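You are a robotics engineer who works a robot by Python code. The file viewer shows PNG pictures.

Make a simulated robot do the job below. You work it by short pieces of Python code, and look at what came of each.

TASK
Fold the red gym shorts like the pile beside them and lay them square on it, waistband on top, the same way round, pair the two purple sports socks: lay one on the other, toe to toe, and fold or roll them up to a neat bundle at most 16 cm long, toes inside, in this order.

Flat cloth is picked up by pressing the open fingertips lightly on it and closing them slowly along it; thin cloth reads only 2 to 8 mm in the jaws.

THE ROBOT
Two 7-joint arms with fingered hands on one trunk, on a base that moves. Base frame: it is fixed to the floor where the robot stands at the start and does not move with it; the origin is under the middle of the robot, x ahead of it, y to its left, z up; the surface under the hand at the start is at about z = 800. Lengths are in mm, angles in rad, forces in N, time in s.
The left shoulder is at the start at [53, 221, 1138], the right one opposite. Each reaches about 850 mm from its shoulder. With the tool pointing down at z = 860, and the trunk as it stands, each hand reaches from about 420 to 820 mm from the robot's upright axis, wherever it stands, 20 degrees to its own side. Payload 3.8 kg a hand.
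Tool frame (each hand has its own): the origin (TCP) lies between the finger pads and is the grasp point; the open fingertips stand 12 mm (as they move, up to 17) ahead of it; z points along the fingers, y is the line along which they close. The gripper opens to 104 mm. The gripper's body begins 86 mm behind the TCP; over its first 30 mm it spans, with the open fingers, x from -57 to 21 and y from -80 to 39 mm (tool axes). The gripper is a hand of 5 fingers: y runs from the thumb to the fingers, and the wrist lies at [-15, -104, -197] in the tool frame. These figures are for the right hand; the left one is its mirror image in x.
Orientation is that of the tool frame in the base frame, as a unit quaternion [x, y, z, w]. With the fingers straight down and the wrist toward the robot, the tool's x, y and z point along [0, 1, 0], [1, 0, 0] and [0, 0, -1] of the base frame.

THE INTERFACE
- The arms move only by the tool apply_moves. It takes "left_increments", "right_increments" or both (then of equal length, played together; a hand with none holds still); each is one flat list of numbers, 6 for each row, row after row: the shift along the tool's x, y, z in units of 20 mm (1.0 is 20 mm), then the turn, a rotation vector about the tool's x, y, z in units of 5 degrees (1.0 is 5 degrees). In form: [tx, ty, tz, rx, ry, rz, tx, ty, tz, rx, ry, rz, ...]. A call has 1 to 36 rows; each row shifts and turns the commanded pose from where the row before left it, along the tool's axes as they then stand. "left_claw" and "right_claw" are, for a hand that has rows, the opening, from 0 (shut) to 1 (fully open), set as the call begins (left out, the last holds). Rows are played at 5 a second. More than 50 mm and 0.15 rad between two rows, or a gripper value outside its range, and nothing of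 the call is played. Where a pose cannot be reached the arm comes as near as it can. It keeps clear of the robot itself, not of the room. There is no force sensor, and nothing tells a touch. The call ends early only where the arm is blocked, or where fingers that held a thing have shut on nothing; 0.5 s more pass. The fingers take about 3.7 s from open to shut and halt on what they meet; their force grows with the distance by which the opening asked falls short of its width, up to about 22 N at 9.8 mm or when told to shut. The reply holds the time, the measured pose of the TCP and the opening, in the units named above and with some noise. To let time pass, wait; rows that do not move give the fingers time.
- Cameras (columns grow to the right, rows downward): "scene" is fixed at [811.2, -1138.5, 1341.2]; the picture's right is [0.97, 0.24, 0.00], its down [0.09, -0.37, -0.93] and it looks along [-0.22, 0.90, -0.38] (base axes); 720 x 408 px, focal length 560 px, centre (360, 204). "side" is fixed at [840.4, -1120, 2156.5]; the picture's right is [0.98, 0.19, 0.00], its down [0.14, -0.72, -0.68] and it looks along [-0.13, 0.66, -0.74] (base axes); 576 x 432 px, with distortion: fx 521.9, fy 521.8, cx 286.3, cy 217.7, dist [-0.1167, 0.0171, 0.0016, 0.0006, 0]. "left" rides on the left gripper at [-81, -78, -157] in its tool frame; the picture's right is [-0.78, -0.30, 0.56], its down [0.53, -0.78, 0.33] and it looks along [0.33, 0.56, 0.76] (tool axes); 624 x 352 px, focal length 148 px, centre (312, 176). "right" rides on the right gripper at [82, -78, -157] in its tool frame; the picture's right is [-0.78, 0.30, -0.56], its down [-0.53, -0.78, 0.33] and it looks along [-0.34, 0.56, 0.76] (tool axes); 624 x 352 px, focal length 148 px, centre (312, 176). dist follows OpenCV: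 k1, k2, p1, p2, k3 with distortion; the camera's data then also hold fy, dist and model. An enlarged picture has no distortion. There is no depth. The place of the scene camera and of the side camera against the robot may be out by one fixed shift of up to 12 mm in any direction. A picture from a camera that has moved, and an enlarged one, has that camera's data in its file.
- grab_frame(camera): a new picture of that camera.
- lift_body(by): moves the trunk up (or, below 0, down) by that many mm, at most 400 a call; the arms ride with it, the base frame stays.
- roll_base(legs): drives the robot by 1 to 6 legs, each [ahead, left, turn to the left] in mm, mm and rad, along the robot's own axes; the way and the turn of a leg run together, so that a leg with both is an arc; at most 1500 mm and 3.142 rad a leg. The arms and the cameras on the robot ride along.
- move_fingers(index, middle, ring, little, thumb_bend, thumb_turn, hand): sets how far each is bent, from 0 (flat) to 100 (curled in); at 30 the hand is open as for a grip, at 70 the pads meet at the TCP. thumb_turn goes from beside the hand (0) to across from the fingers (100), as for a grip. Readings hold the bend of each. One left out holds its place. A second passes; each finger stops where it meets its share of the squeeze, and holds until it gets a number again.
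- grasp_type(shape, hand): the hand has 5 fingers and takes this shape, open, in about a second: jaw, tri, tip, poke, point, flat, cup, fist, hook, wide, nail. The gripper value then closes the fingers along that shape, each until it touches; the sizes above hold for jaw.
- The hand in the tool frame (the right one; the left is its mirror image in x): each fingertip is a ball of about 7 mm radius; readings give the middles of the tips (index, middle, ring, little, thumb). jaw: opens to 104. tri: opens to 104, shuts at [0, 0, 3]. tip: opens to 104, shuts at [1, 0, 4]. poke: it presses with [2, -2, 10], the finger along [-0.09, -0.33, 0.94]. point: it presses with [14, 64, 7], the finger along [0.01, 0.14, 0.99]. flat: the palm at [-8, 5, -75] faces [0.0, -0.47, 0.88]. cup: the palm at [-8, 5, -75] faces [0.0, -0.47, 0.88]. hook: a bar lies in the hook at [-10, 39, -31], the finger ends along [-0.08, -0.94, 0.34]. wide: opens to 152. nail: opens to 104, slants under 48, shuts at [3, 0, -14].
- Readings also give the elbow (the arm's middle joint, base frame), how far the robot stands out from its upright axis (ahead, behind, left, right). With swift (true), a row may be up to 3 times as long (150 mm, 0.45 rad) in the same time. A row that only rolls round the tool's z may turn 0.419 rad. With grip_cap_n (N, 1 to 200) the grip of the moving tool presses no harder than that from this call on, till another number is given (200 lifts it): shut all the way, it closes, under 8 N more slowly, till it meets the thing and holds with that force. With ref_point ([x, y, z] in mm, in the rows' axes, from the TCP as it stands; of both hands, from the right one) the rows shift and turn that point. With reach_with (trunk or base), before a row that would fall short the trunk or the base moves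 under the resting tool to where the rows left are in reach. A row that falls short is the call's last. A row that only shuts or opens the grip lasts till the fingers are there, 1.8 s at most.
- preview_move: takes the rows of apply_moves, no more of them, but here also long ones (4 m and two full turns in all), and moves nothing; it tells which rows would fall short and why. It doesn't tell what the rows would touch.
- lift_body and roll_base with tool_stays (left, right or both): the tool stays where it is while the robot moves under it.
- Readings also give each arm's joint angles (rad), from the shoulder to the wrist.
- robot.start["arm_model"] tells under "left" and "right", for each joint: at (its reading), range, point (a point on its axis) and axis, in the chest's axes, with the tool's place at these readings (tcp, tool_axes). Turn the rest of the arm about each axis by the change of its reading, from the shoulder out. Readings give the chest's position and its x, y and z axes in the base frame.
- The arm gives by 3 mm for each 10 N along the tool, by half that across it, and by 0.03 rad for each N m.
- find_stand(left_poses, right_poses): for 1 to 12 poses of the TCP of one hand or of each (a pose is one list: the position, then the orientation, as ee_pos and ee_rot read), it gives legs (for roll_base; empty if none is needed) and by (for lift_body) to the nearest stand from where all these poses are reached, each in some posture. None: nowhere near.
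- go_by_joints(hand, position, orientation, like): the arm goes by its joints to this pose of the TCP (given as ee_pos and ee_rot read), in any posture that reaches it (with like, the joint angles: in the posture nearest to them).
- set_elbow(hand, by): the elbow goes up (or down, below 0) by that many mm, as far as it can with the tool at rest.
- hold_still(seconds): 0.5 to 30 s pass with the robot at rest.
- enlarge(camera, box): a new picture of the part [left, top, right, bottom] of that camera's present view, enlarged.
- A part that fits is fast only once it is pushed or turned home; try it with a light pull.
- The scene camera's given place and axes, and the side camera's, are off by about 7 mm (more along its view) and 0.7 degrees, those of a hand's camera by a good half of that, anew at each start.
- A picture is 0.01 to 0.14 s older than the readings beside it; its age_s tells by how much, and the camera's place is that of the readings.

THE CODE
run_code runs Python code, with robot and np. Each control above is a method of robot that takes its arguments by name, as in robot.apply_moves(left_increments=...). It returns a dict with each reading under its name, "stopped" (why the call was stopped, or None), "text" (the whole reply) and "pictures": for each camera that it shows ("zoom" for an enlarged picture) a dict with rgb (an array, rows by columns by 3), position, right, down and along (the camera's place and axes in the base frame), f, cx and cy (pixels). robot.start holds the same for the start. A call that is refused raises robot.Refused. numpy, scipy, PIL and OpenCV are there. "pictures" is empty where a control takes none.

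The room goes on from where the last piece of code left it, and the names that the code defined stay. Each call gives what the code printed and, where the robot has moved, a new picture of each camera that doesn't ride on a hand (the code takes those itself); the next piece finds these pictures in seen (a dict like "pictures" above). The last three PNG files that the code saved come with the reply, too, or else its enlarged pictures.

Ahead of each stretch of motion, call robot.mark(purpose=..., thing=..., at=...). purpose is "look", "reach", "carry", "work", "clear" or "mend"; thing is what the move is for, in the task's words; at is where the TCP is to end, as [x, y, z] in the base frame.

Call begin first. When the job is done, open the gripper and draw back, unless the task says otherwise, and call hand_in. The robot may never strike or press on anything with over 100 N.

Request:
begin()

```text
The code runs in /workdir/runs/start0.
time_s: 0.0
left_ee_pos: [471.0, 88.8, 1105.9]
left_ee_rot: [0.71, 0.704, 0.002, -0.001]
left_gripper_width: 103.7
left_shape: jaw
left_bend: [30.0, 30.0, 30.0, 30.0, 30.0, 97.0]
left_fingertips: [[-6.3, 57.7, 2.7], [10.6, 59.2, 3.5], [28.2, 60.1, 0.2], [43.0, 57.6, -19.0], [0.1, -59.4, 1.9]]
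left_joint angles: [1.939, 0.763, -1.283, 2.053, 1.29, -1.693, 1.22]
left_elbow: [276.9, 401.9, 1195.2]
right_ee_pos: [421.1, -365.1, 1078.0]
right_ee_rot: [0.71, 0.705, -0.001, 0.003]
right_gripper_width: 103.7
right_shape: jaw
right_bend: [30.0, 30.0, 30.0, 30.0, 30.0, 97.0]
right_fingertips: [[5.8, 57.2, 3.2], [-10.6, 59.7, 3.9], [-28.2, 59.6, -0.4], [-43.1, 56.6, -19.2], [0.0, -58.7, 1.8]]
right_joint angles: [0.86, 1.937, -0.387, 2.201, 1.691, -1.108, 0.522]
right_elbow: [13.0, -498.2, 1227.1]
trunk travel left (down, up): [-216.0, 240.0]
robot x, y, heading: [-1.6, 2.3, -0.003]
stands out: [550.0, 320.0, 470.0, 570.0]
chest position: [14.3, -0.0, 1143.3]
chest axes: [[0.9885, 0.0, -0.1514], [0.0, 1.0, 0.0001], [0.1514, -0.0001, 0.9885]]
at 0 s; pictures: scene, side
```

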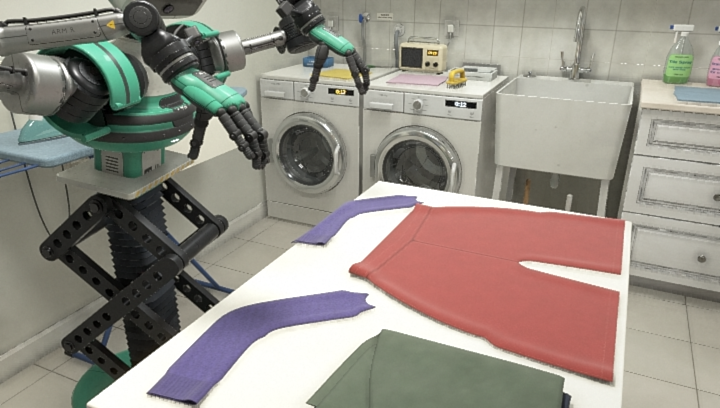

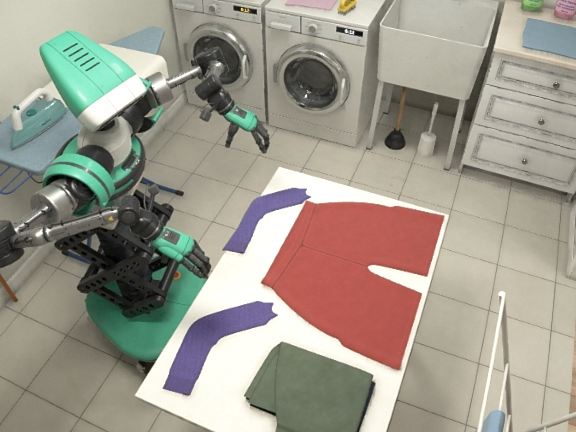

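```python
import numpy as np, cv2, json
from PIL import Image
print(robot.start.keys())
for k,v in robot.start['pictures'].items():
    print(k,{a:b for a,b in v.items() if a!='rgb'})
print(robot.start['arm_model'])
def save(p,name):
    Image.fromarray(p['rgb']).save(name)
r=robot.enlarge(camera='side',box=[220,310,400,432]); z1=r['pictures']['zoom']; save(z1,'z1.png'); print({a:b for a,b in z1.items() if a!='rgb'}, z1['rgb'].shape)
r=robot.enlarge(camera='scene',box=[280,300,600,408]); z2=r['pictures']['zoom']; save(z2,'z2.png')
r=robot.enlarge(camera='side',box=[130,150,470,432]); z3=r['pictures']['zoom']; save(z3,'z3.png')
```

```text
dict_keys(['stopped', 'text', 'time_s', 'left_ee_pos', 'left_ee_rot', 'left_gripper_width', 'left_shape', 'left_bend', 'left_fingertips', 'left_joint angles', 'left_elbow', 'right_ee_pos', 'right_ee_rot', 'right_gripper_width', 'right_shape', 'right_bend', 'right_fingertips', 'right_joint angles', 'right_elbow', 'trunk travel left (down, up)', 'robot x, y, heading', 'stands out', 'chest position', 'chest axes', 'pictures', 'arm_model'])
scene {'position': array([  811.2, -1138.5,  1341.2]), 'right': array([0.971, 0.239, 0.   ]), 'down': array([ 0.0907, -0.3683, -0.9253]), 'along': array([-0.2212,  0.8984, -0.3793]), 'f': 560.5, 'cx': 360.0, 'cy': 204.0, 'age_s': 0.048}
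right {'position': array([ 342.3, -281.9, 1233.7]), 'right': array([ 0.2892, -0.775 ,  0.562 ]), 'down': array([-0.7804, -0.5308, -0.3304]), 'along': array([ 0.5544, -0.3431, -0.7583]), 'f': 148.5, 'cx': 312.0, 'cy': 176.0, 'age_s': 0.028}
left {'position': array([ 392. ,    7.2, 1262.3]), 'right': array([-0.3013, -0.7723, -0.5592]), 'down': array([-0.772 ,  0.5419, -0.3324]), 'along': array([ 0.5597,  0.3316, -0.7595]), 'f': 148.5, 'cx': 312.0, 'cy': 176.0, 'age_s': 0.052}
side {'position': array([  840.4, -1120. ,  2156.5]), 'right': array([0.982 , 0.1889, 0.    ]), 'down': array([ 0.1394, -0.7244, -0.6751]), 'along': array([-0.1276,  0.663 , -0.7377]), 'f': 521.9, 'cx': 286.3, 'cy': 217.7, 'fy': 521.8, 'dist': array([-0.1167,  0.0171,  0.0016,  0.0006,  0.    ]), 'model': 'radial', 'age_s': 0.024}
{'left': {'at': [1.93958, 0.76201, -1.28299, 2.05303, 1.2898, -1.69245, 1.22068], 'range': [[-1.15192, 2.96706], [-0.40143, 2.56563], [-2.56563, 2.56563], [0.03491, 2.51327], [-2.86234, 2.86234], [-2.00713, 2.00713], [-3.00197, 3.00197]], 'point': [[39.7, 152.1, 0.2], [39.7, 221.2, 0.2], [98.9, 281.6, 23.1], [252.0, 402.2, 91.3], [291.8, 312.7, 139.1], [323.8, 104.2, 211.6], [363.2, 104.1, 173.3]], 'axis': [[0.0, -1.0, 0.0001], [-0.3606, 0.0001, 0.9327], [-0.6748, -0.6903, -0.2609], [0.5285, -0.2054, -0.8237], [-0.1434, 0.9348, -0.3251], [-0.6574, -0.3355, -0.6748], [-0.7169, 0.0026, 0.6971]], 'slides': [False, False, False, False, False, False, False], 'tcp': [457.1, 88.9, 32.6], 'tool_axes': [[0.0074, 1.0, 0.0039], [0.9882, -0.0079, 0.153], [0.153, 0.0027, -0.9882]]}, 'right': {'at': [0.86045, 1.93801, -0.38781, 2.20051, 1.69122, -1.10863, 0.52185], 'range': [[-1.15192, 2.96706], [-0.40143, 2.56563], [-2.56563, 2.56563], [0.03491, 2.51327], [-2.86234, 2.86234], [-2.00713,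 2.00713], [-3.00197, 3.00197]], 'point': [[39.7, -152.0, 0.2], [39.7, -221.0, 0.2], [15.9, -302.8, 20.8], [-14.0, -497.6, 82.6], [85.4, -476.1, 121.9], [278.2, -378.0, 176.2], [317.6, -378.5, 137.9]], 'axis': [[0.0, -1.0, 0.0001], [-0.652, 0.0, -0.7582], [-0.2722, -0.9333, 0.2341], [-0.4086, 0.3324, 0.85], [0.8644, 0.4399, 0.2435], [0.34, -0.8682, 0.3616], [0.717, -0.0095, -0.697]], 'slides': [False, False, False, False, False, False, False], 'tcp': [411.7, -365.0, -2.8], 'tool_axes': [[0.0086, 1.0, -0.0048], [0.9882, -0.0078, 0.1532], [0.1531, -0.006, -0.9882]]}}
{'position': array([  840.4, -1120. ,  2156.5]), 'right': array([0.982 , 0.1889, 0.    ]), 'down': array([ 0.1394, -0.7244, -0.6751]), 'along': array([-0.1276,  0.663 , -0.7377]), 'f': 1632.3, 'cx': 211.9, 'cy': -270.4, 'age_s': 0.024} (435, 576, 3)
at 0 s; pictures: z1.png, z2.png, z3.png
```

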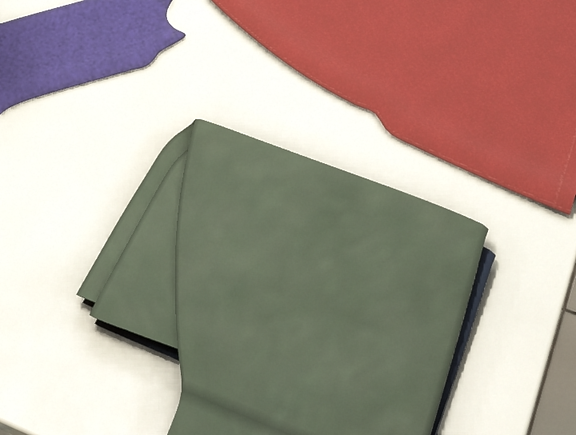

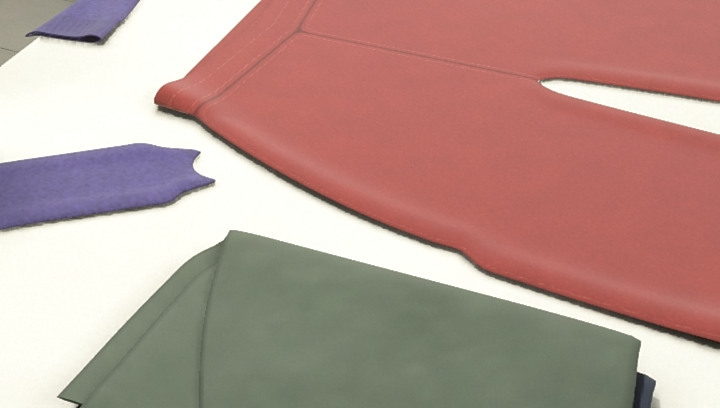

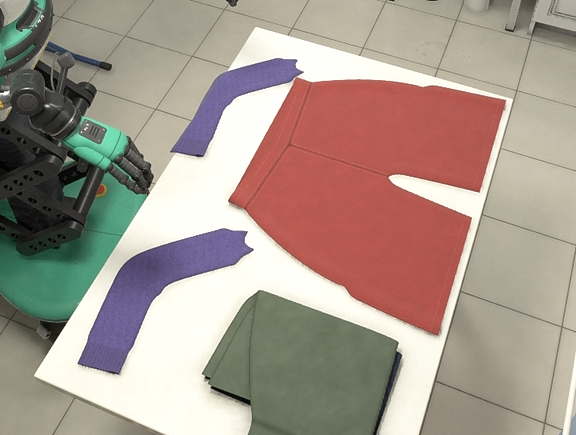

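```python
def proj(p,P):
    P=np.asarray(P,float); d=P-p['position']
    x=d@p['right']; y=d@p['down']; z=d@p['along']
    xn=x/z; yn=y/z
    if 'dist' in p:
        k1,k2,p1,p2,k3=p['dist']; r2=xn**2+yn**2
        f=1+k1*r2+k2*r2**2+k3*r2**3
        xd=xn*f+2*p1*xn*yn+p2*(r2+2*xn**2); yd=yn*f+p1*(r2+2*yn**2)+2*p2*xn*yn
        xn,yn=xd,yd
    u=p['f']*xn+p['cx']; v=p.get('fy',p['f'])*yn+p['cy']
    u=np.where(z>0,u,-1e4); 
    return np.stack([u,v],-1)
def ray(p,u,v):
    xn=(u-p['cx'])/p['f']; yn=(v-p['cy'])/p.get('fy',p['f'])
    if 'dist' in p:
        K=np.eye(3); xn,yn=cv2.undistortPoints(np.array([[[xn,yn]]],float),K,np.array(p['dist']))[0,0]
    d=p['along']+xn*p['right']+yn*p['down']; return d/np.linalg.norm(d)
def onz(p,u,v,z=800):
    d=ray(p,u,v); t=(z-p['position'][2])/d[2]; return p['position']+t*d
def tri(obs):
    A=np.zeros((3,3)); b=np.zeros(3)
    for p,u,v in obs:
        d=ray(p,u,v); M=np.eye(3)-np.outer(d,d); A+=M; b+=M@p['position']
    X=np.linalg.solve(A,b)
    return X,[np.linalg.norm(np.cross(X-p['position'],ray(p,u,v))) for p,u,v in obs]
# ortho: picture up = +x, picture left = +y
def ortho(p,xr=(350,1200),yr=(-850,450),z=800,s=1.0,grid=100):
    xs=np.arange(xr[1],xr[0],-1/s); ys=np.arange(yr[1],yr[0],-1/s)
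    Y,X=np.meshgrid(ys,xs); P=np.stack([X,Y,np.full_like(X,z)],-1)
    uv=proj(p,P).astype(np.float32)
    im=cv2.remap(p['rgb'],uv[...,0]-0.5,uv[...,1]-0.5,cv2.INTER_CUBIC)
    im=np.ascontiguousarray(im)
    if grid:
        ov=im.copy()
        for x in range(int(np.ceil(xr[0]/grid))*grid,xr[1]+1,grid):
            r=int(round((xr[1]-x)*s)); cv2.line(ov,(0,r),(im.shape[1],r),(0,160,255),1)
        for y in range(int(np.ceil(yr[0]/grid))*grid,yr[1]+1,grid):
            c=int(round((yr[1]-y)*s)); cv2.line(ov,(c,0),(c,im.shape[0]),(0,160,255),1)
        im=cv2.addWeighted(ov,0.35,im,0.65,0)
        for x in range(int(np.ceil(xr[0]/grid))*grid,xr[1]+1,grid):
            r=int(round((xr[1]-x)*s)); cv2.putText(im,str(x),(2,r-2),0,0.4,(0,0,255),1)
        for y in range(int(np.ceil(yr[0]/grid))*grid,yr[1]+1,grid):
            c=int(round((yr[1]-y)*s)); cv2.putText(im,str(y),(c+2,12),0,0.4,(0,0,255),1)
    return im
def sv(im,name): Image.fromarray(im).save(name)
S0=robot.start['pictures']
sv(ortho(S0['side'],s=0.9),'o1.png'); sv(ortho(S0['scene'],s=0.9),'o2.png')
L=robot.grab_frame(camera='left')['pictures']['left']; R=robot.grab_frame(camera='right')['pictures']['right']
sv(cv2.resize(np.vstack([L['rgb'],R['rgb']]),None,fx=1.6,fy=1.6,interpolation=cv2.INTER_CUBIC),'h.png')
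```

```text
at 0 s; pictures: o1.png, o2.png, h.png
```

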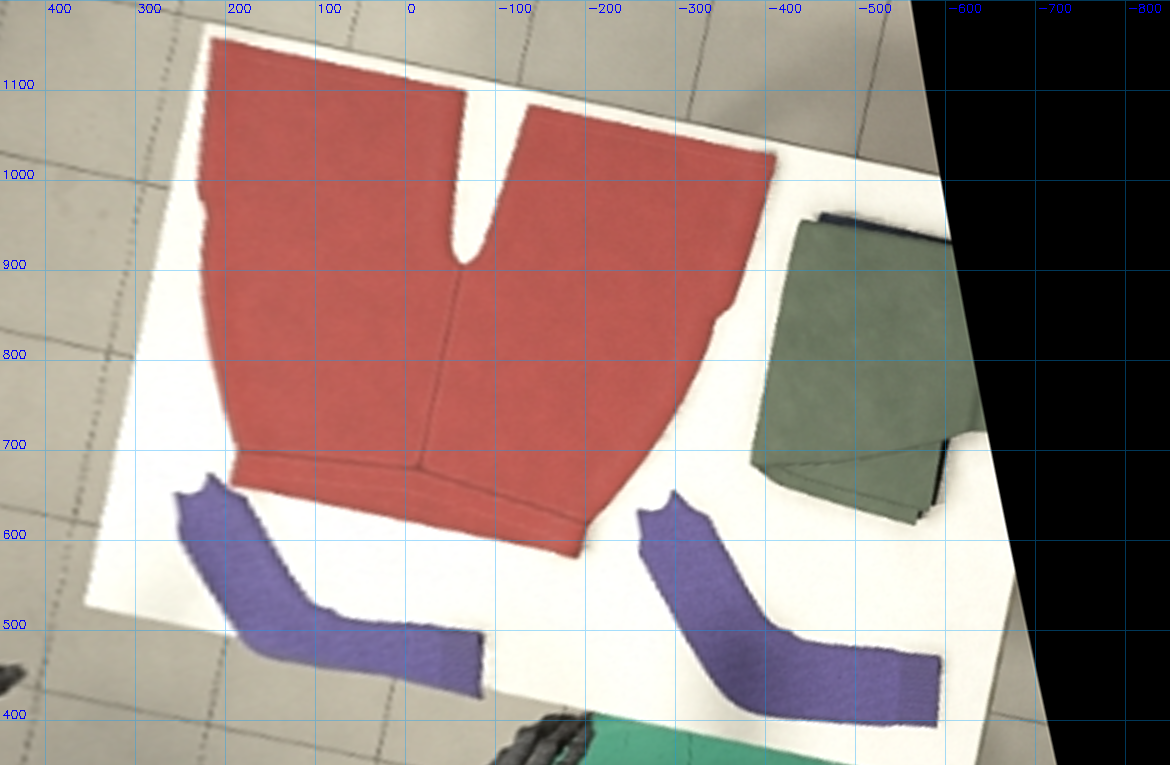

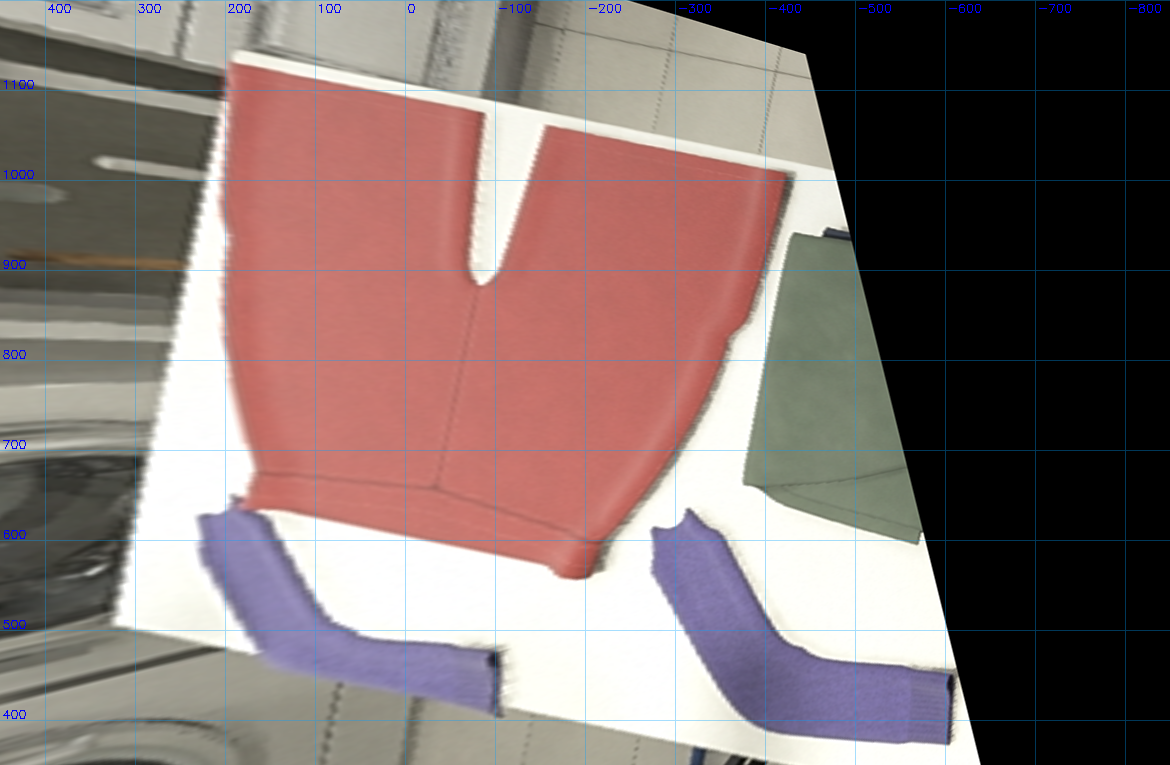

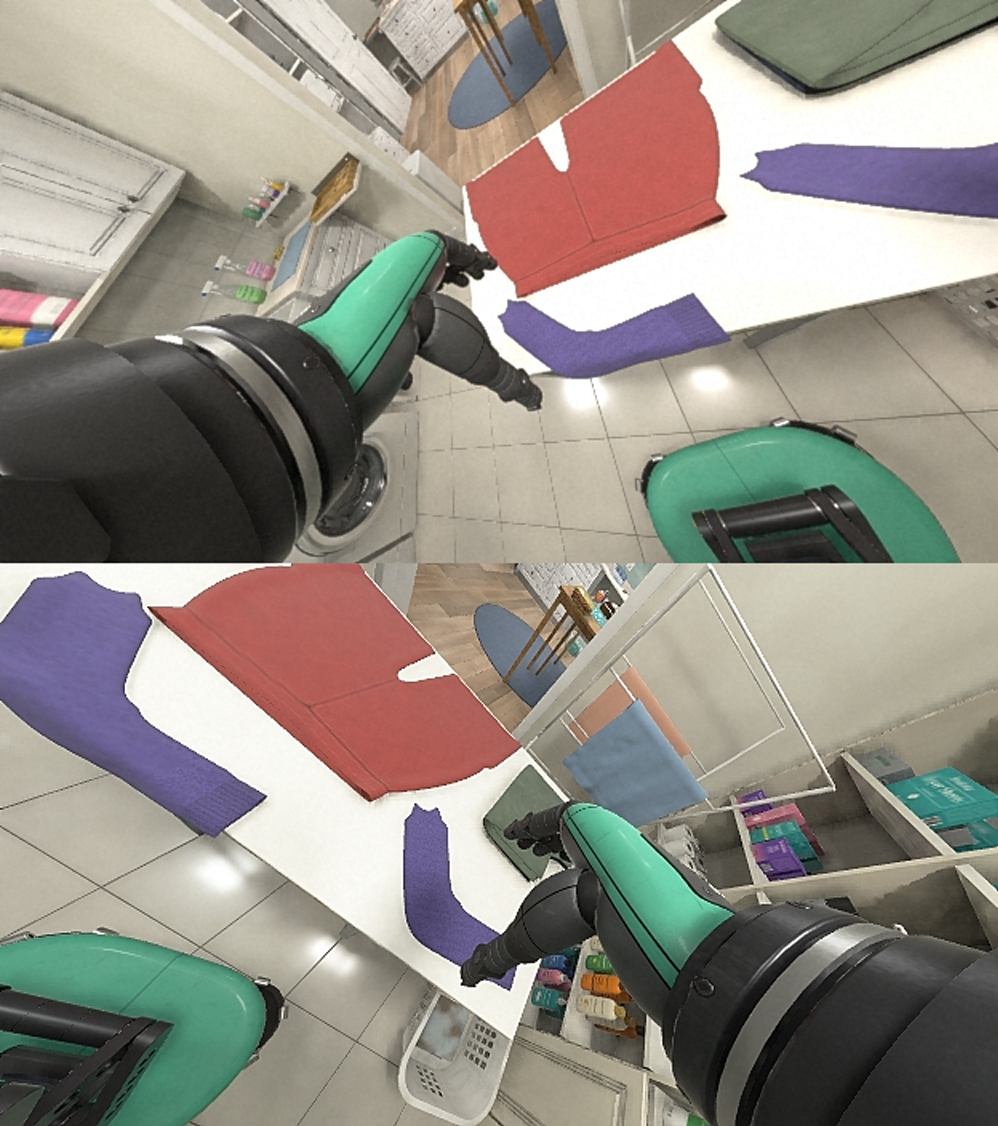

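```python
sv(ortho(L,s=0.9),'o1.png'); sv(ortho(R,s=0.9),'o2.png')
a=robot.enlarge(camera='right',box=[290,115,370,215])['pictures']['zoom']
b=robot.enlarge(camera='left',box=[440,0,624,80])['pictures']['zoom']
print(a['rgb'].shape,b['rgb'].shape)
sv(np.vstack([a['rgb'],b['rgb']]),'h.png')
```

```text
(352, 624, 3) (352, 624, 3)
at 0 s; pictures: o1.png, o2.png, h.png
```

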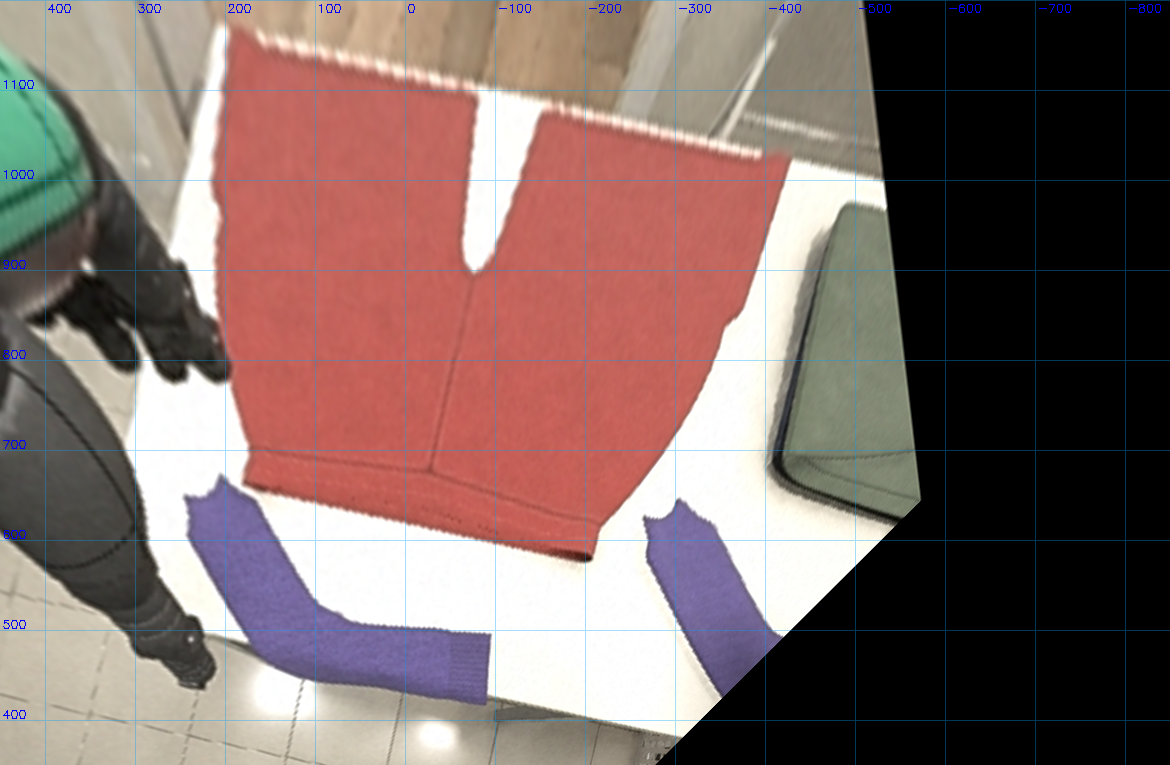

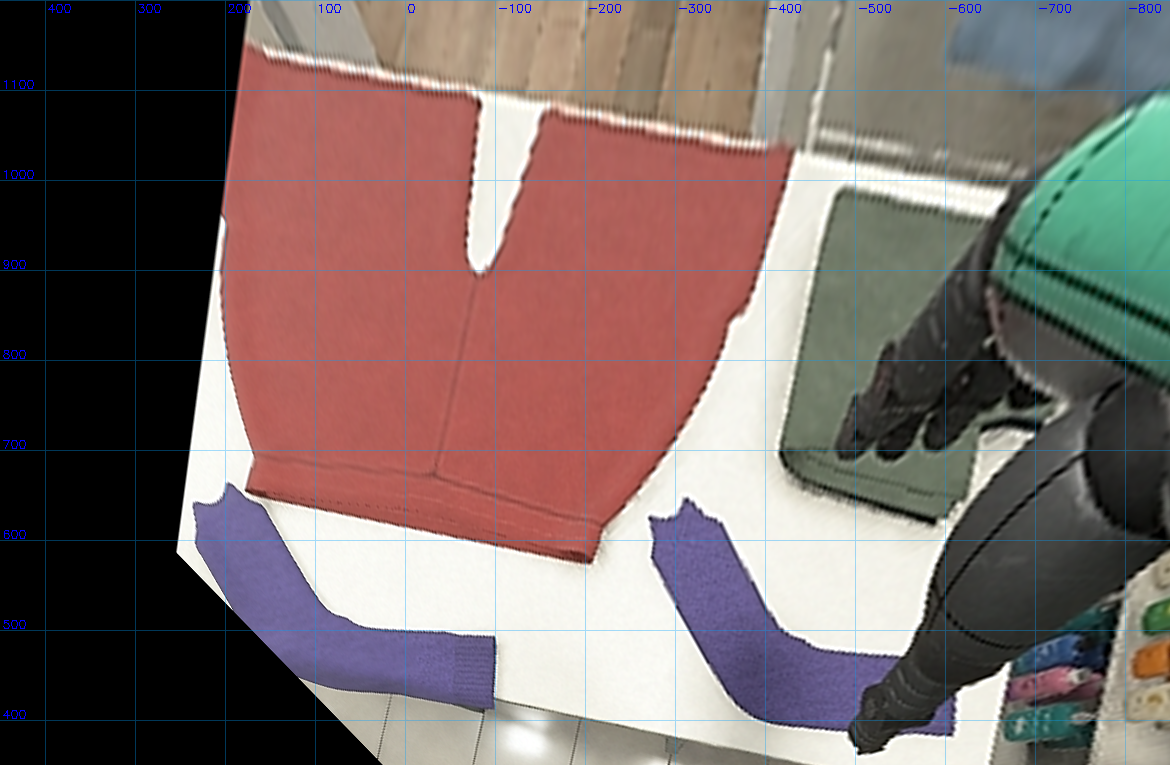

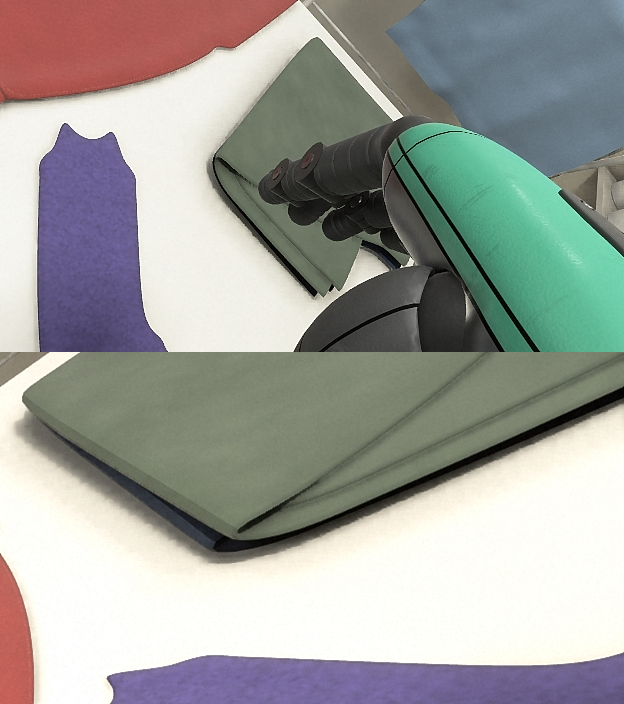

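```python
def zoom_at(cam,P,half=20,base=None):
    p=base if base is not None else robot.grab_frame(camera=cam)['pictures'][cam]
    u,v=proj(p,P); H,W=p['rgb'].shape[:2]
    if not(0<=u<W and 0<=v<H): return None
    hw=half*W/H
    l=min(max(0,u-hw),W-2*hw); t=min(max(0,v-half),H-2*half)
    return robot.enlarge(camera=cam,box=[int(l),int(t),int(l+2*hw),int(t+2*half)])['pictures']['zoom']
feats={'junc':(675,-30,808),'crotch':(895,-78,806),'toeR':(645,-305,803),'toeL':(665,200,803),'cuffL':(493,-97,803),'tabNL':(520,340,800),'tabFL':(1160,205,800),'tabNR':(318,-640,800),'pileA':(675,-415,830),'pileB':(945,-470,830),'hemR':(1020,-425,803)}
bases={'side':S0['side'],'scene':S0['scene'],'left':L,'right':R}
Z={}
T=160
rows=[]
for cam,b in bases.items():
    row=[]
    for n,P in feats.items():
        z=zoom_at(cam,P,half=30,base=b)
        tile=np.zeros((T,T,3),np.uint8)
        if z is not None:
            u,v=proj(z,P); u0=int(u-T/2); v0=int(v-T/2)
            M=np.float32([[1,0,-u0],[0,1,-v0]]); tile=cv2.warpAffine(z['rgb'],M,(T,T))
            Z[cam,n]=(z,u0,v0)
        row.append(tile)
    rows.append(row)
names=list(feats)
def sheet(idx,name):
    im=np.vstack([np.hstack([cv2.resize(r[i],None,fx=2,fy=2,interpolation=cv2.INTER_CUBIC) for i in idx]) for r in rows])
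    sv(im,name)
sheet([0,1,2,3],'a.png'); sheet([4,5,6,7],'b.png'); sheet([8,9,10],'c.png')
```

```text
at 0 s; pictures: a.png, b.png, c.png
```

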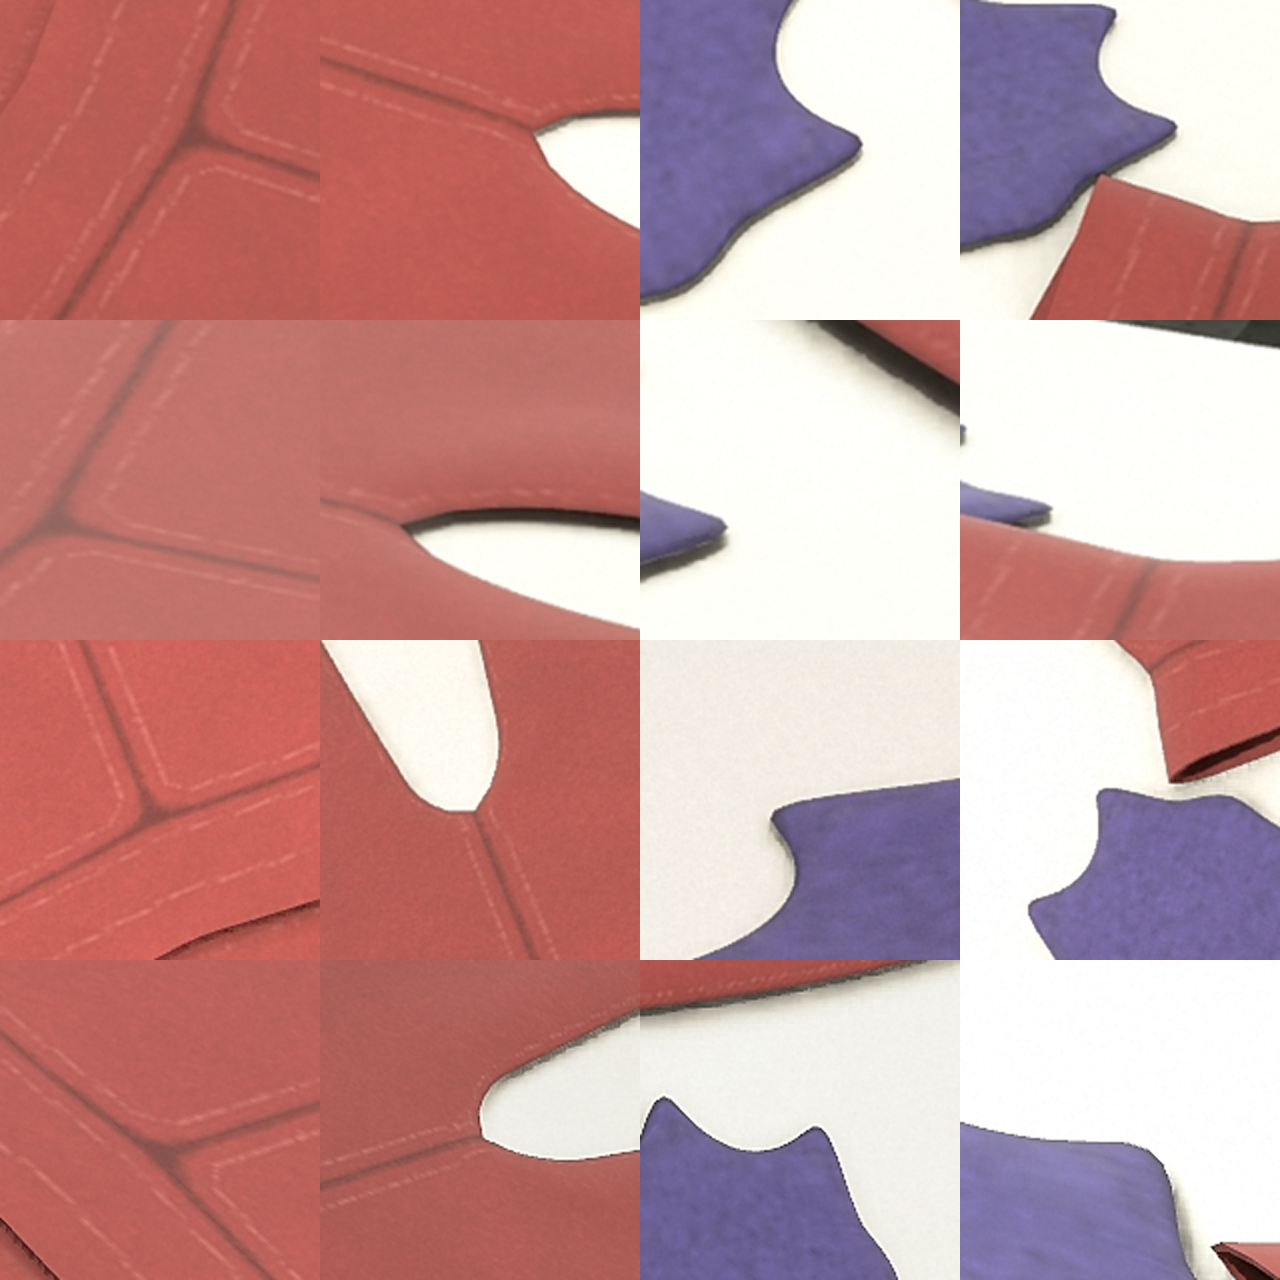

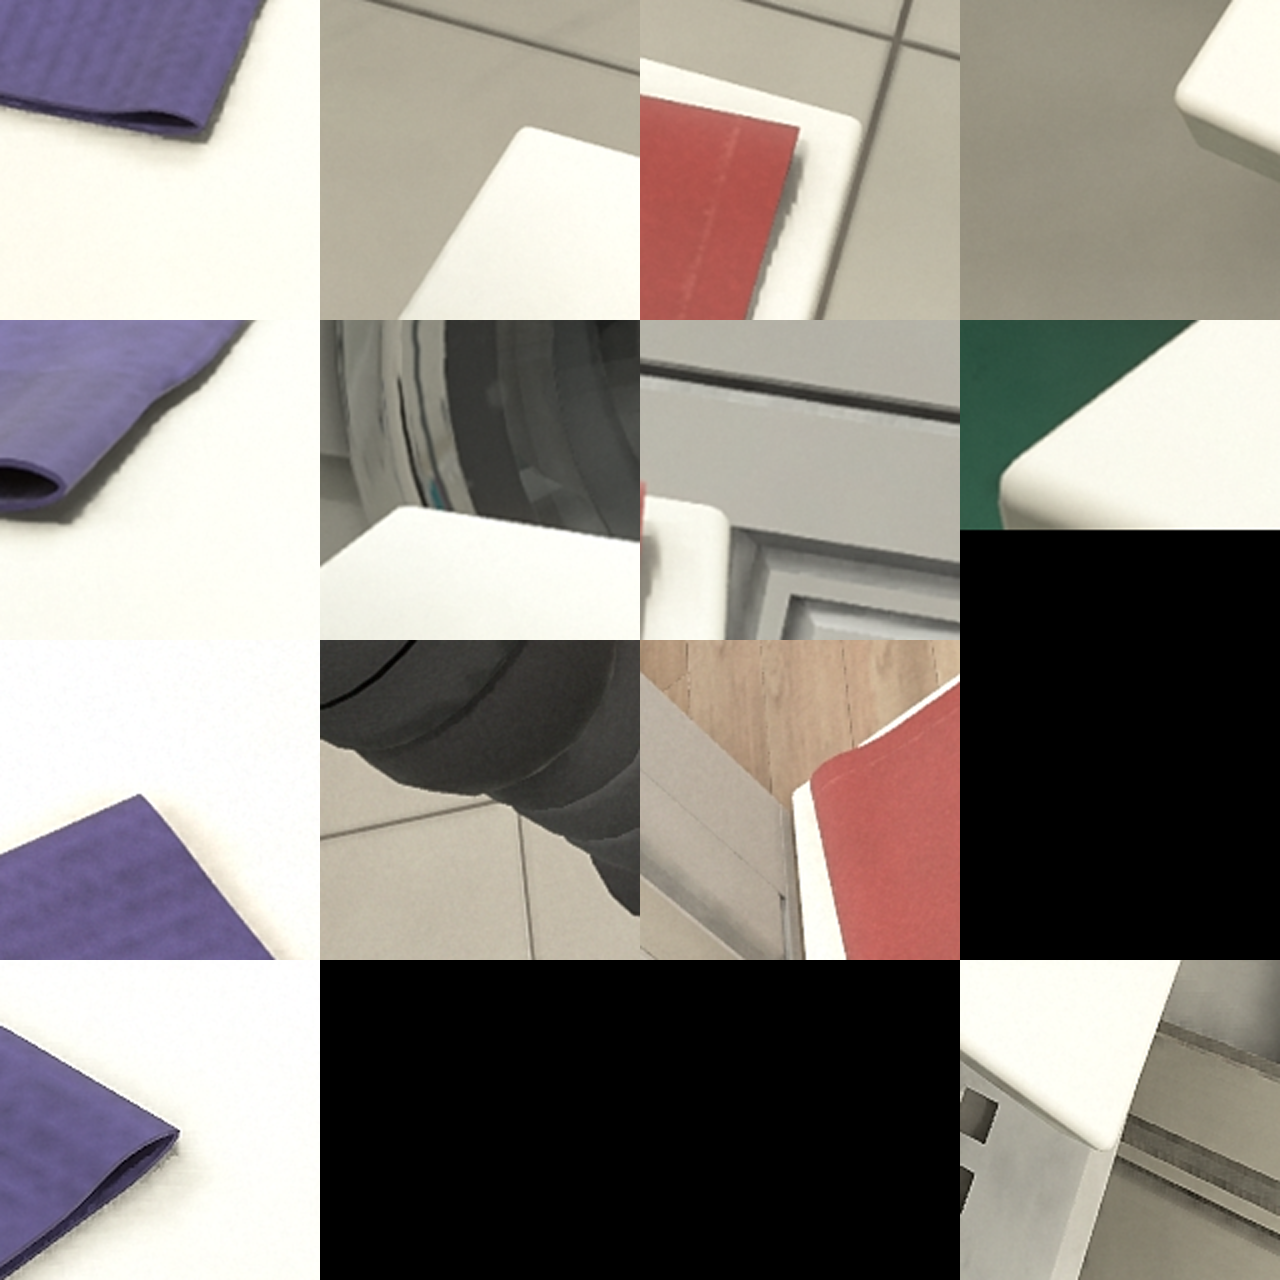

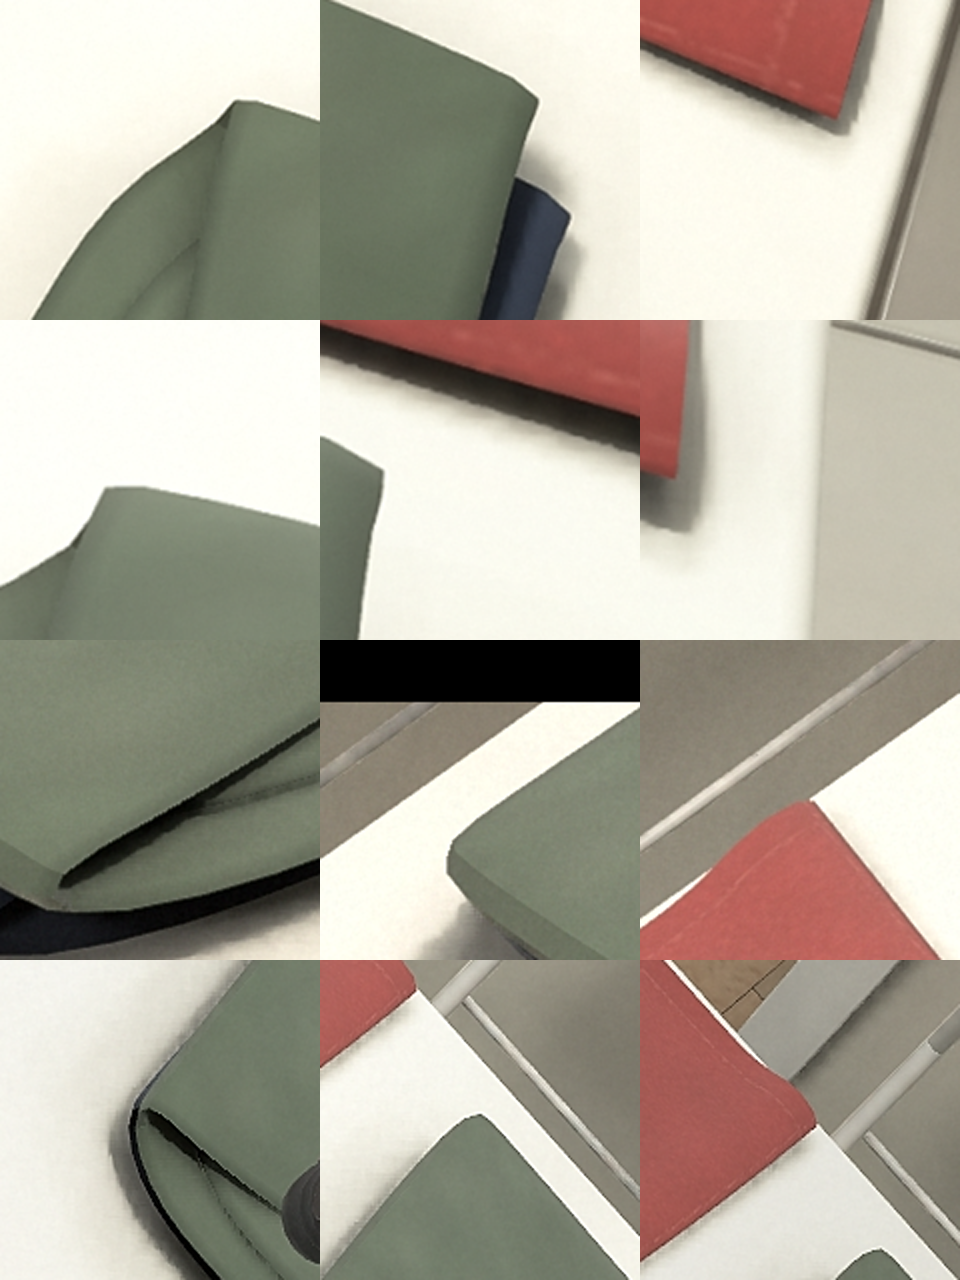

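```python
from scipy.spatial.transform import Rotation as Rot
from scipy.optimize import least_squares
picks={
'side':{'junc':('junc',195,138),'crotch':('crotch',214,131),'toeR':('toeR',221,143),'toeL':('toeL',216,127),'waistL':('toeL',141,176),'cuffL':('cuffL',207,128),'tabNL':('tabNL',202,125),'tabFL':('tabFL',223,119),'tabNR':('tabNR',213,99),'pileB':('pileB',218,101),'hemR':('hemR',198,118)},
'scene':{'junc':('junc',58,204),'crotch':('crotch',81,207),'toeR':('toeR',87,206),'toeL':('toeL',92,188),'cuffL':('cuffL',66,170),'tabNL':('tabNL',80,185),'tabFL':('tabFL',89,188),'tabNR':('tabNR',38,158),'pileB':('pileB',63,151),'hemR':('hemR',36,158)},
'left':{'junc':('junc',151,172),'crotch':('crotch',156,172),'toeR':('toeR',132,178),'toeL':('toeL',141,151),'waistL':('toeL',211,141),'cuffL':('cuffL',140,155),'tabFL':('tabFL',152,153),'hemR':('hemR',172,161)},
'right':{'junc':('junc',171,196),'crotch':('crotch',163,177),'toeR':('toeR',180,168),'waistL':('toeL',253,286),'cuffL':('cuffL',179,171),'tabNR':('tabNR',146,192),'hemR':('hemR',177,162)}}
obs=[]
for cam,d in picks.items():
    for n,(t,a,b) in d.items():
        z,u0,v0=Z[cam,t]; obs.append((cam,n,z['position'],ray(z,u0+a/2+0.25,v0+b/2+0.25)))
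pn=sorted({o[1] for o in obs}); cams=list(picks)
X0=[]
for n in pn:
    A=np.zeros((3,3)); b=np.zeros(3)
    for o in obs:
        if o[1]==n: M=np.eye(3)-np.outer(o[3],o[3]); A+=M; b+=M@o[2]
    X0.append(np.linalg.solve(A,b))
def res(x):
    c=x[:24].reshape(4,6); P=x[24:].reshape(-1,3); r=[]
    for cam,n,o,d in obs:
        i=cams.index(cam); dd=Rot.from_rotvec(c[i,3:]).apply(d)
        r+=list(np.cross(P[pn.index(n)]-o-c[i,:3],dd)/(2.0 if n.startswith('tab') or n=='pileB' else 0.8))
    for i,cam in enumerate(cams):
        r+=list(c[i,:3]/(8 if i<2 else 3.5)); r+=list(c[i,3:]/np.radians(0.5 if i<2 else 0.35))
    zt=[P[pn.index(n),2] for n in ('tabNL','tabFL','tabNR')]
    r+=[(z-np.mean(zt))/1.0 for z in zt]
    r+=[(P[pn.index('toeR'),2]-P[pn.index('toeL'),2])/1.0]
    return np.array(r)
sol=least_squares(res,np.r_[np.zeros(24),np.ravel(X0)],x_scale=np.r_[np.tile([1,1,1,.001,.001,.001],4),np.ones(3*len(pn))])
np.set_printoptions(precision=3,suppress=True,linewidth=160)
C=sol.x[:24].reshape(4,6); print(np.c_[C[:,:3],np.degrees(C[:,3:])]); print('cost',sol.cost)
PT=dict(zip(pn,sol.x[24:].reshape(-1,3)))
for n in pn: print(n,PT[n].round(1))
print(robot.start['text'])
```

```text
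[[-1.273 -0.913  1.798 -0.355  0.359 -0.086]
 [ 2.497  1.85  -0.558  0.192 -0.142 -0.539]
 [-1.959 -0.96   1.112 -0.498  0.064  0.341]
 [ 1.725  0.78  -1.35   0.453  0.032 -0.174]]
cost 7.401371027351641
crotch [897.8 -77.3 800.8]
cuffL [493.8 -98.7 806. ]
hemR [1017.4 -427.7  806.7]
junc [674.  -30.7 803.8]
pileB [ 945.9 -466.5  830.4]
tabFL [1166.6  207.4  797.5]
tabNL [520.9 344.5 797.4]
tabNR [ 312.  -632.5  797.4]
toeL [669.1 202.7 800.6]
toeR [ 648.  -307.2  800.7]
waistL [654.1 176.2 807. ]
time_s: 0.0
left_ee_pos: [471.0, 88.8, 1105.9]
left_ee_rot: [0.71, 0.704, 0.002, -0.001]
left_gripper_width: 103.7
left_shape: jaw
left_bend: [30.0, 30.0, 30.0, 30.0, 30.0, 97.0]
left_fingertips: [[-6.3, 57.7, 2.7], [10.6, 59.2, 3.5], [28.2, 60.1, 0.2], [43.0, 57.6, -19.0], [0.1, -59.4, 1.9]]
left_joint angles: [1.939, 0.763, -1.283, 2.053, 1.29, -1.693, 1.22]
left_elbow: [276.9, 401.9, 1195.2]
right_ee_pos: [421.1, -365.1, 1078.0]
right_ee_rot: [0.71, 0.705, -0.001, 0.003]
right_gripper_width: 103.7
right_shape: jaw
right_bend: [30.0, 30.0, 30.0, 30.0, 30.0, 97.0]
right_fingertips: [[5.8, 57.2, 3.2], [-10.6, 59.7, 3.9], [-28.2, 59.6, -0.4], [-43.1, 56.6, -19.2], [0.0, -58.7, 1.8]]
right_joint angles: [0.86, 1.937, -0.387, 2.201, 1.691, -1.108, 0.522]
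right_elbow: [13.0, -498.2, 1227.1]
trunk travel left (down, up): [-216.0, 240.0]
robot x, y, heading: [-1.6, 2.3, -0.003]
stands out: [550.0, 320.0, 470.0, 570.0]
chest position: [14.3, -0.0, 1143.3]
chest axes: [[0.9885, 0.0, -0.1514], [0.0, 1.0, 0.0001], [0.1514, -0.0001, 0.9885]]
at 0 s; pictures: none, as the robot has not moved
```

```python
TH=np.radians(-12.0)
U=np.array([np.cos(TH),np.sin(TH),0]); V=np.array([-np.sin(TH),np.cos(TH),0]); Zv=np.array([0,0,1.])
RT=np.c_[U,V,Zv]
def W(u,v,z): return RT@np.array([u,v,z],float)
def Tb(P): return np.asarray(P)@RT
def fix(p,cam):
    q=dict(p); i=cams.index(cam); Rr=Rot.from_rotvec(C[i,3:])
    if cam in('side','scene'):
        q['position']=p['position']+C[i,:3]
        for k in('right','down','along'): q[k]=Rr.apply(p[k])
    else:
        b=bases[cam]; B0=np.c_[b['right'],b['down'],b['along']]
        # camera axes of this picture (zoomed pictures keep the axes)
        B=np.c_[p['right'],p['down'],p['along']]
        q['position']=p['position']+B@B0.T@C[i,:3]
        Rr=Rot.from_rotvec(B@B0.T@C[i,3:])
        for k in('right','down','along'): q[k]=Rr.apply(p[k])
    return q
def orthoT(p,ur=(400,1130),vr=(-620,480),z=803,s=1.0,grid=50,lab=100):
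    us=ur[1]-(np.arange(int((ur[1]-ur[0])*s))+0.5)/s; vs=vr[1]-(np.arange(int((vr[1]-vr[0])*s))+0.5)/s
    Vv,Uu=np.meshgrid(vs,us); P=Uu[...,None]*U+Vv[...,None]*V+z*Zv
    uv=proj(p,P).astype(np.float32)
    im=np.ascontiguousarray(cv2.remap(p['rgb'],uv[...,0]-0.5,uv[...,1]-0.5,cv2.INTER_CUBIC))
    if grid:
        ov=im.copy()
        xs=range(int(np.ceil(ur[0]/grid))*grid,int(ur[1])+1,grid); ys=range(int(np.ceil(vr[0]/grid))*grid,int(vr[1])+1,grid)
        for x in xs: r=int(round((ur[1]-x)*s)); cv2.line(ov,(0,r),(im.shape[1],r),(0,160,255),1)
        for y in ys: c=int(round((vr[1]-y)*s)); cv2.line(ov,(c,0),(c,im.shape[0]),(0,160,255),1)
        im=cv2.addWeighted(ov,0.3,im,0.7,0)
        for x in xs:
            if x%lab==0: r=int(round((ur[1]-x)*s)); cv2.putText(im,str(x),(2,r-2),0,0.4,(0,0,255),1)
        for y in ys:
            if y%lab==0: c=int(round((vr[1]-y)*s)); cv2.putText(im,str(y),(c+2,12),0,0.4,(0,0,255),1)
    return im
def zoomT(cam,ur,vr,z=803,zt=None):
    b=robot.grab_frame(camera=cam)['pictures'][cam]; H,Wd=b['rgb'].shape[:2]
    uv=proj(fix(b,cam),np.array([W(u,v,zz) for u in ur for v in vr for zz in (z,zt or z)]))
    l,t=np.maximum(uv.min(0),0); r,bt=np.minimum(uv.max(0),[Wd,H])
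    return fix(robot.enlarge(camera=cam,box=[int(l),int(t),int(r),int(bt)])['pictures']['zoom'],cam)
sv(orthoT(fix(z3,'side'),s=1.1),'o1.png')
zp=fix(z1,'side')
sv(np.hstack([orthoT(zp,(650,1100),(-600,-200),z=832,s=1.4),orthoT(fix(a,'right'),(650,1100),(-600,-200),z=832,s=1.4)]),'o2.png')
for n in pn: print(n,Tb(PT[n]).round(1))
def quatT(yaw=0,pitch=0,roll=0):
    # yaw: tool y's heading from table u (deg, left +); pitch: fingers lean forward (+); roll about the heading
    R0=np.array([[0,1,0],[1,0,0],[0,0,-1.]]).T
    return (Rot.from_euler('z',TH+np.radians(yaw))*Rot.from_euler('y',-np.radians(pitch))*Rot.from_euler('x',np.radians(roll))*Rot.from_matrix(R0))
def pose(u,v,z,yaw=0,pitch=0,roll=0): return list(W(u,v,z))+list(quatT(yaw,pitch,roll).as_quat())
for name,lp,rp in [
 ('hemL',[pose(1040,400,810)],None),
 ('hemL+hemR left hand',[pose(1040,400,810),pose(1040,-180,810)],None),
 ('hemL left, waist right',[pose(1040,400,810,-90)],[pose(640,290,810,-90)]),
 ]:
    kw={}
    if lp: kw['left_poses']=lp
    if rp: kw['right_poses']=rp
    r=robot.find_stand(**kw); print(name,r['text'])
```

```text
Traceback (most recent call last):
  File "code6", line 43, in <module>
    sv(np.hstack([orthoT(zp,(650,1100),(-600,-200),z=832,s=1.4),orthoT(fix(a,'right'),(650,1100),(-600,-200),z=832,s=1.4)]),'o2.png')
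                                                                       ~~~^^^^^^^^^^^
  File "code6", line 8, in fix
    q=dict(p); i=cams.index(cam); Rr=Rot.from_rotvec(C[i,3:])
TypeError: 'int' object is not iterable
at 0 s; pictures: o1.png
```

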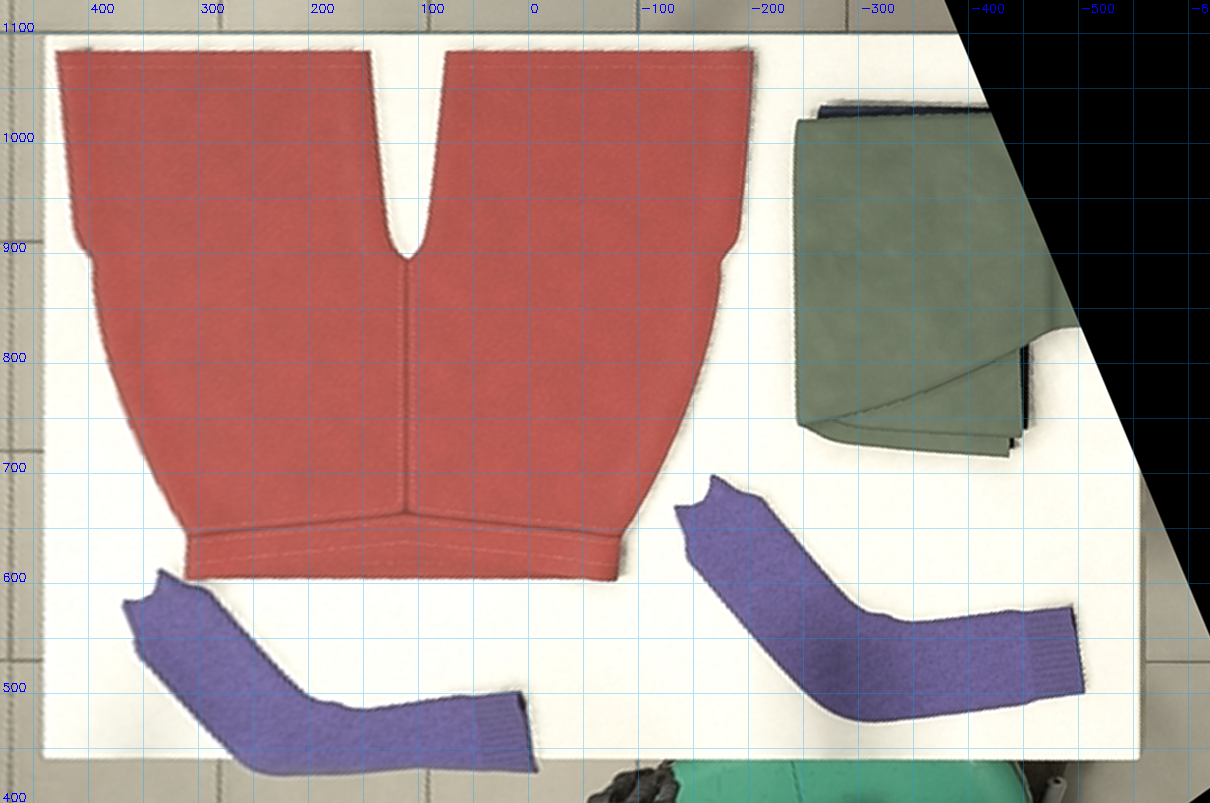

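```python
zr=robot.enlarge(camera='right',box=[290,115,370,215])['pictures']['zoom']
sv(np.hstack([orthoT(zp,(650,1100),(-600,-200),z=832,s=1.4),orthoT(fix(zr,'right'),(650,1100),(-600,-200),z=832,s=1.4)]),'o2.png')
for n in pn: print(n,Tb(PT[n]).round(1))
def quatT(yaw=0,pitch=0,roll=0):
    # yaw: tool y's heading from table u (deg, left +); pitch: fingers lean forward (+); roll about the heading
    R0=np.array([[0,1,0],[1,0,0],[0,0,-1.]]).T
    return (Rot.from_euler('z',TH+np.radians(yaw))*Rot.from_euler('y',-np.radians(pitch))*Rot.from_euler('x',np.radians(roll))*Rot.from_matrix(R0))
def pose(u,v,z,yaw=0,pitch=0,roll=0): return [float(x) for x in list(W(u,v,z))+list(quatT(yaw,pitch,roll).as_quat())]
for name,lp,rp in [
 ('hemL',[pose(1040,400,810)],None),
 ('hemL+hemR left hand',[pose(1040,400,810),pose(1040,-180,810)],None),
 ('hemL left, waist right',[pose(1040,400,810,0)],[pose(640,290,810,60)]),
 ('hemR right',None,[pose(1040,-180,810)]),
 ('hemR+L right',None,[pose(1040,-180,810),pose(1040,400,810)]),
 ]:
    kw={}
    if lp: kw['left_poses']=lp
    if rp: kw['right_poses']=rp
    r=robot.find_stand(**kw); print(name,r['text'])
r=robot.enlarge(camera='scene',box=[0,60,300,408]); save(r['pictures']['zoom'],'z1.png')
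r=robot.enlarge(camera='side',box=[40,120,260,380]); save(r['pictures']['zoom'],'z2.png')
```

```text
crotch [894.2 111.  800.8]
cuffL [503.5   6.2 806. ]
hemR [1084.1 -206.8  806.7]
junc [665.6 110.1 803.8]
pileB [1022.2 -259.6  830.4]
tabFL [1098.   445.5  797.5]
tabNL [437.9 445.3 797.4]
tabNR [ 436.7 -553.8  797.4]
toeL [612.3 337.3 800.6]
toeR [ 697.7 -165.7  800.7]
waistL [603.2 308.3 807. ]
hemL legs: [[300.0, 75.0, 0.0], [0.0, 0.0, -0.524]]
by: -100.0
hemL+hemR left hand legs: [[300.0, 75.0, 0.0], [0.0, 0.0, -1.571]]
by: -100.0
hemL left, waist right legs: [[300.0, 75.0, 0.0], [0.0, 0.0, -0.524]]
by: -100.0
hemR right legs: [[300.0, 75.0, 0.0], [0.0, 0.0, 0.262]]
by: -100.0
hemR+L right legs: [[300.0, 75.0, 0.0], [0.0, 0.0, 0.524]]
by: -100.0
at 0 s; pictures: scene, side, o2.png, z1.png, z2.png
```

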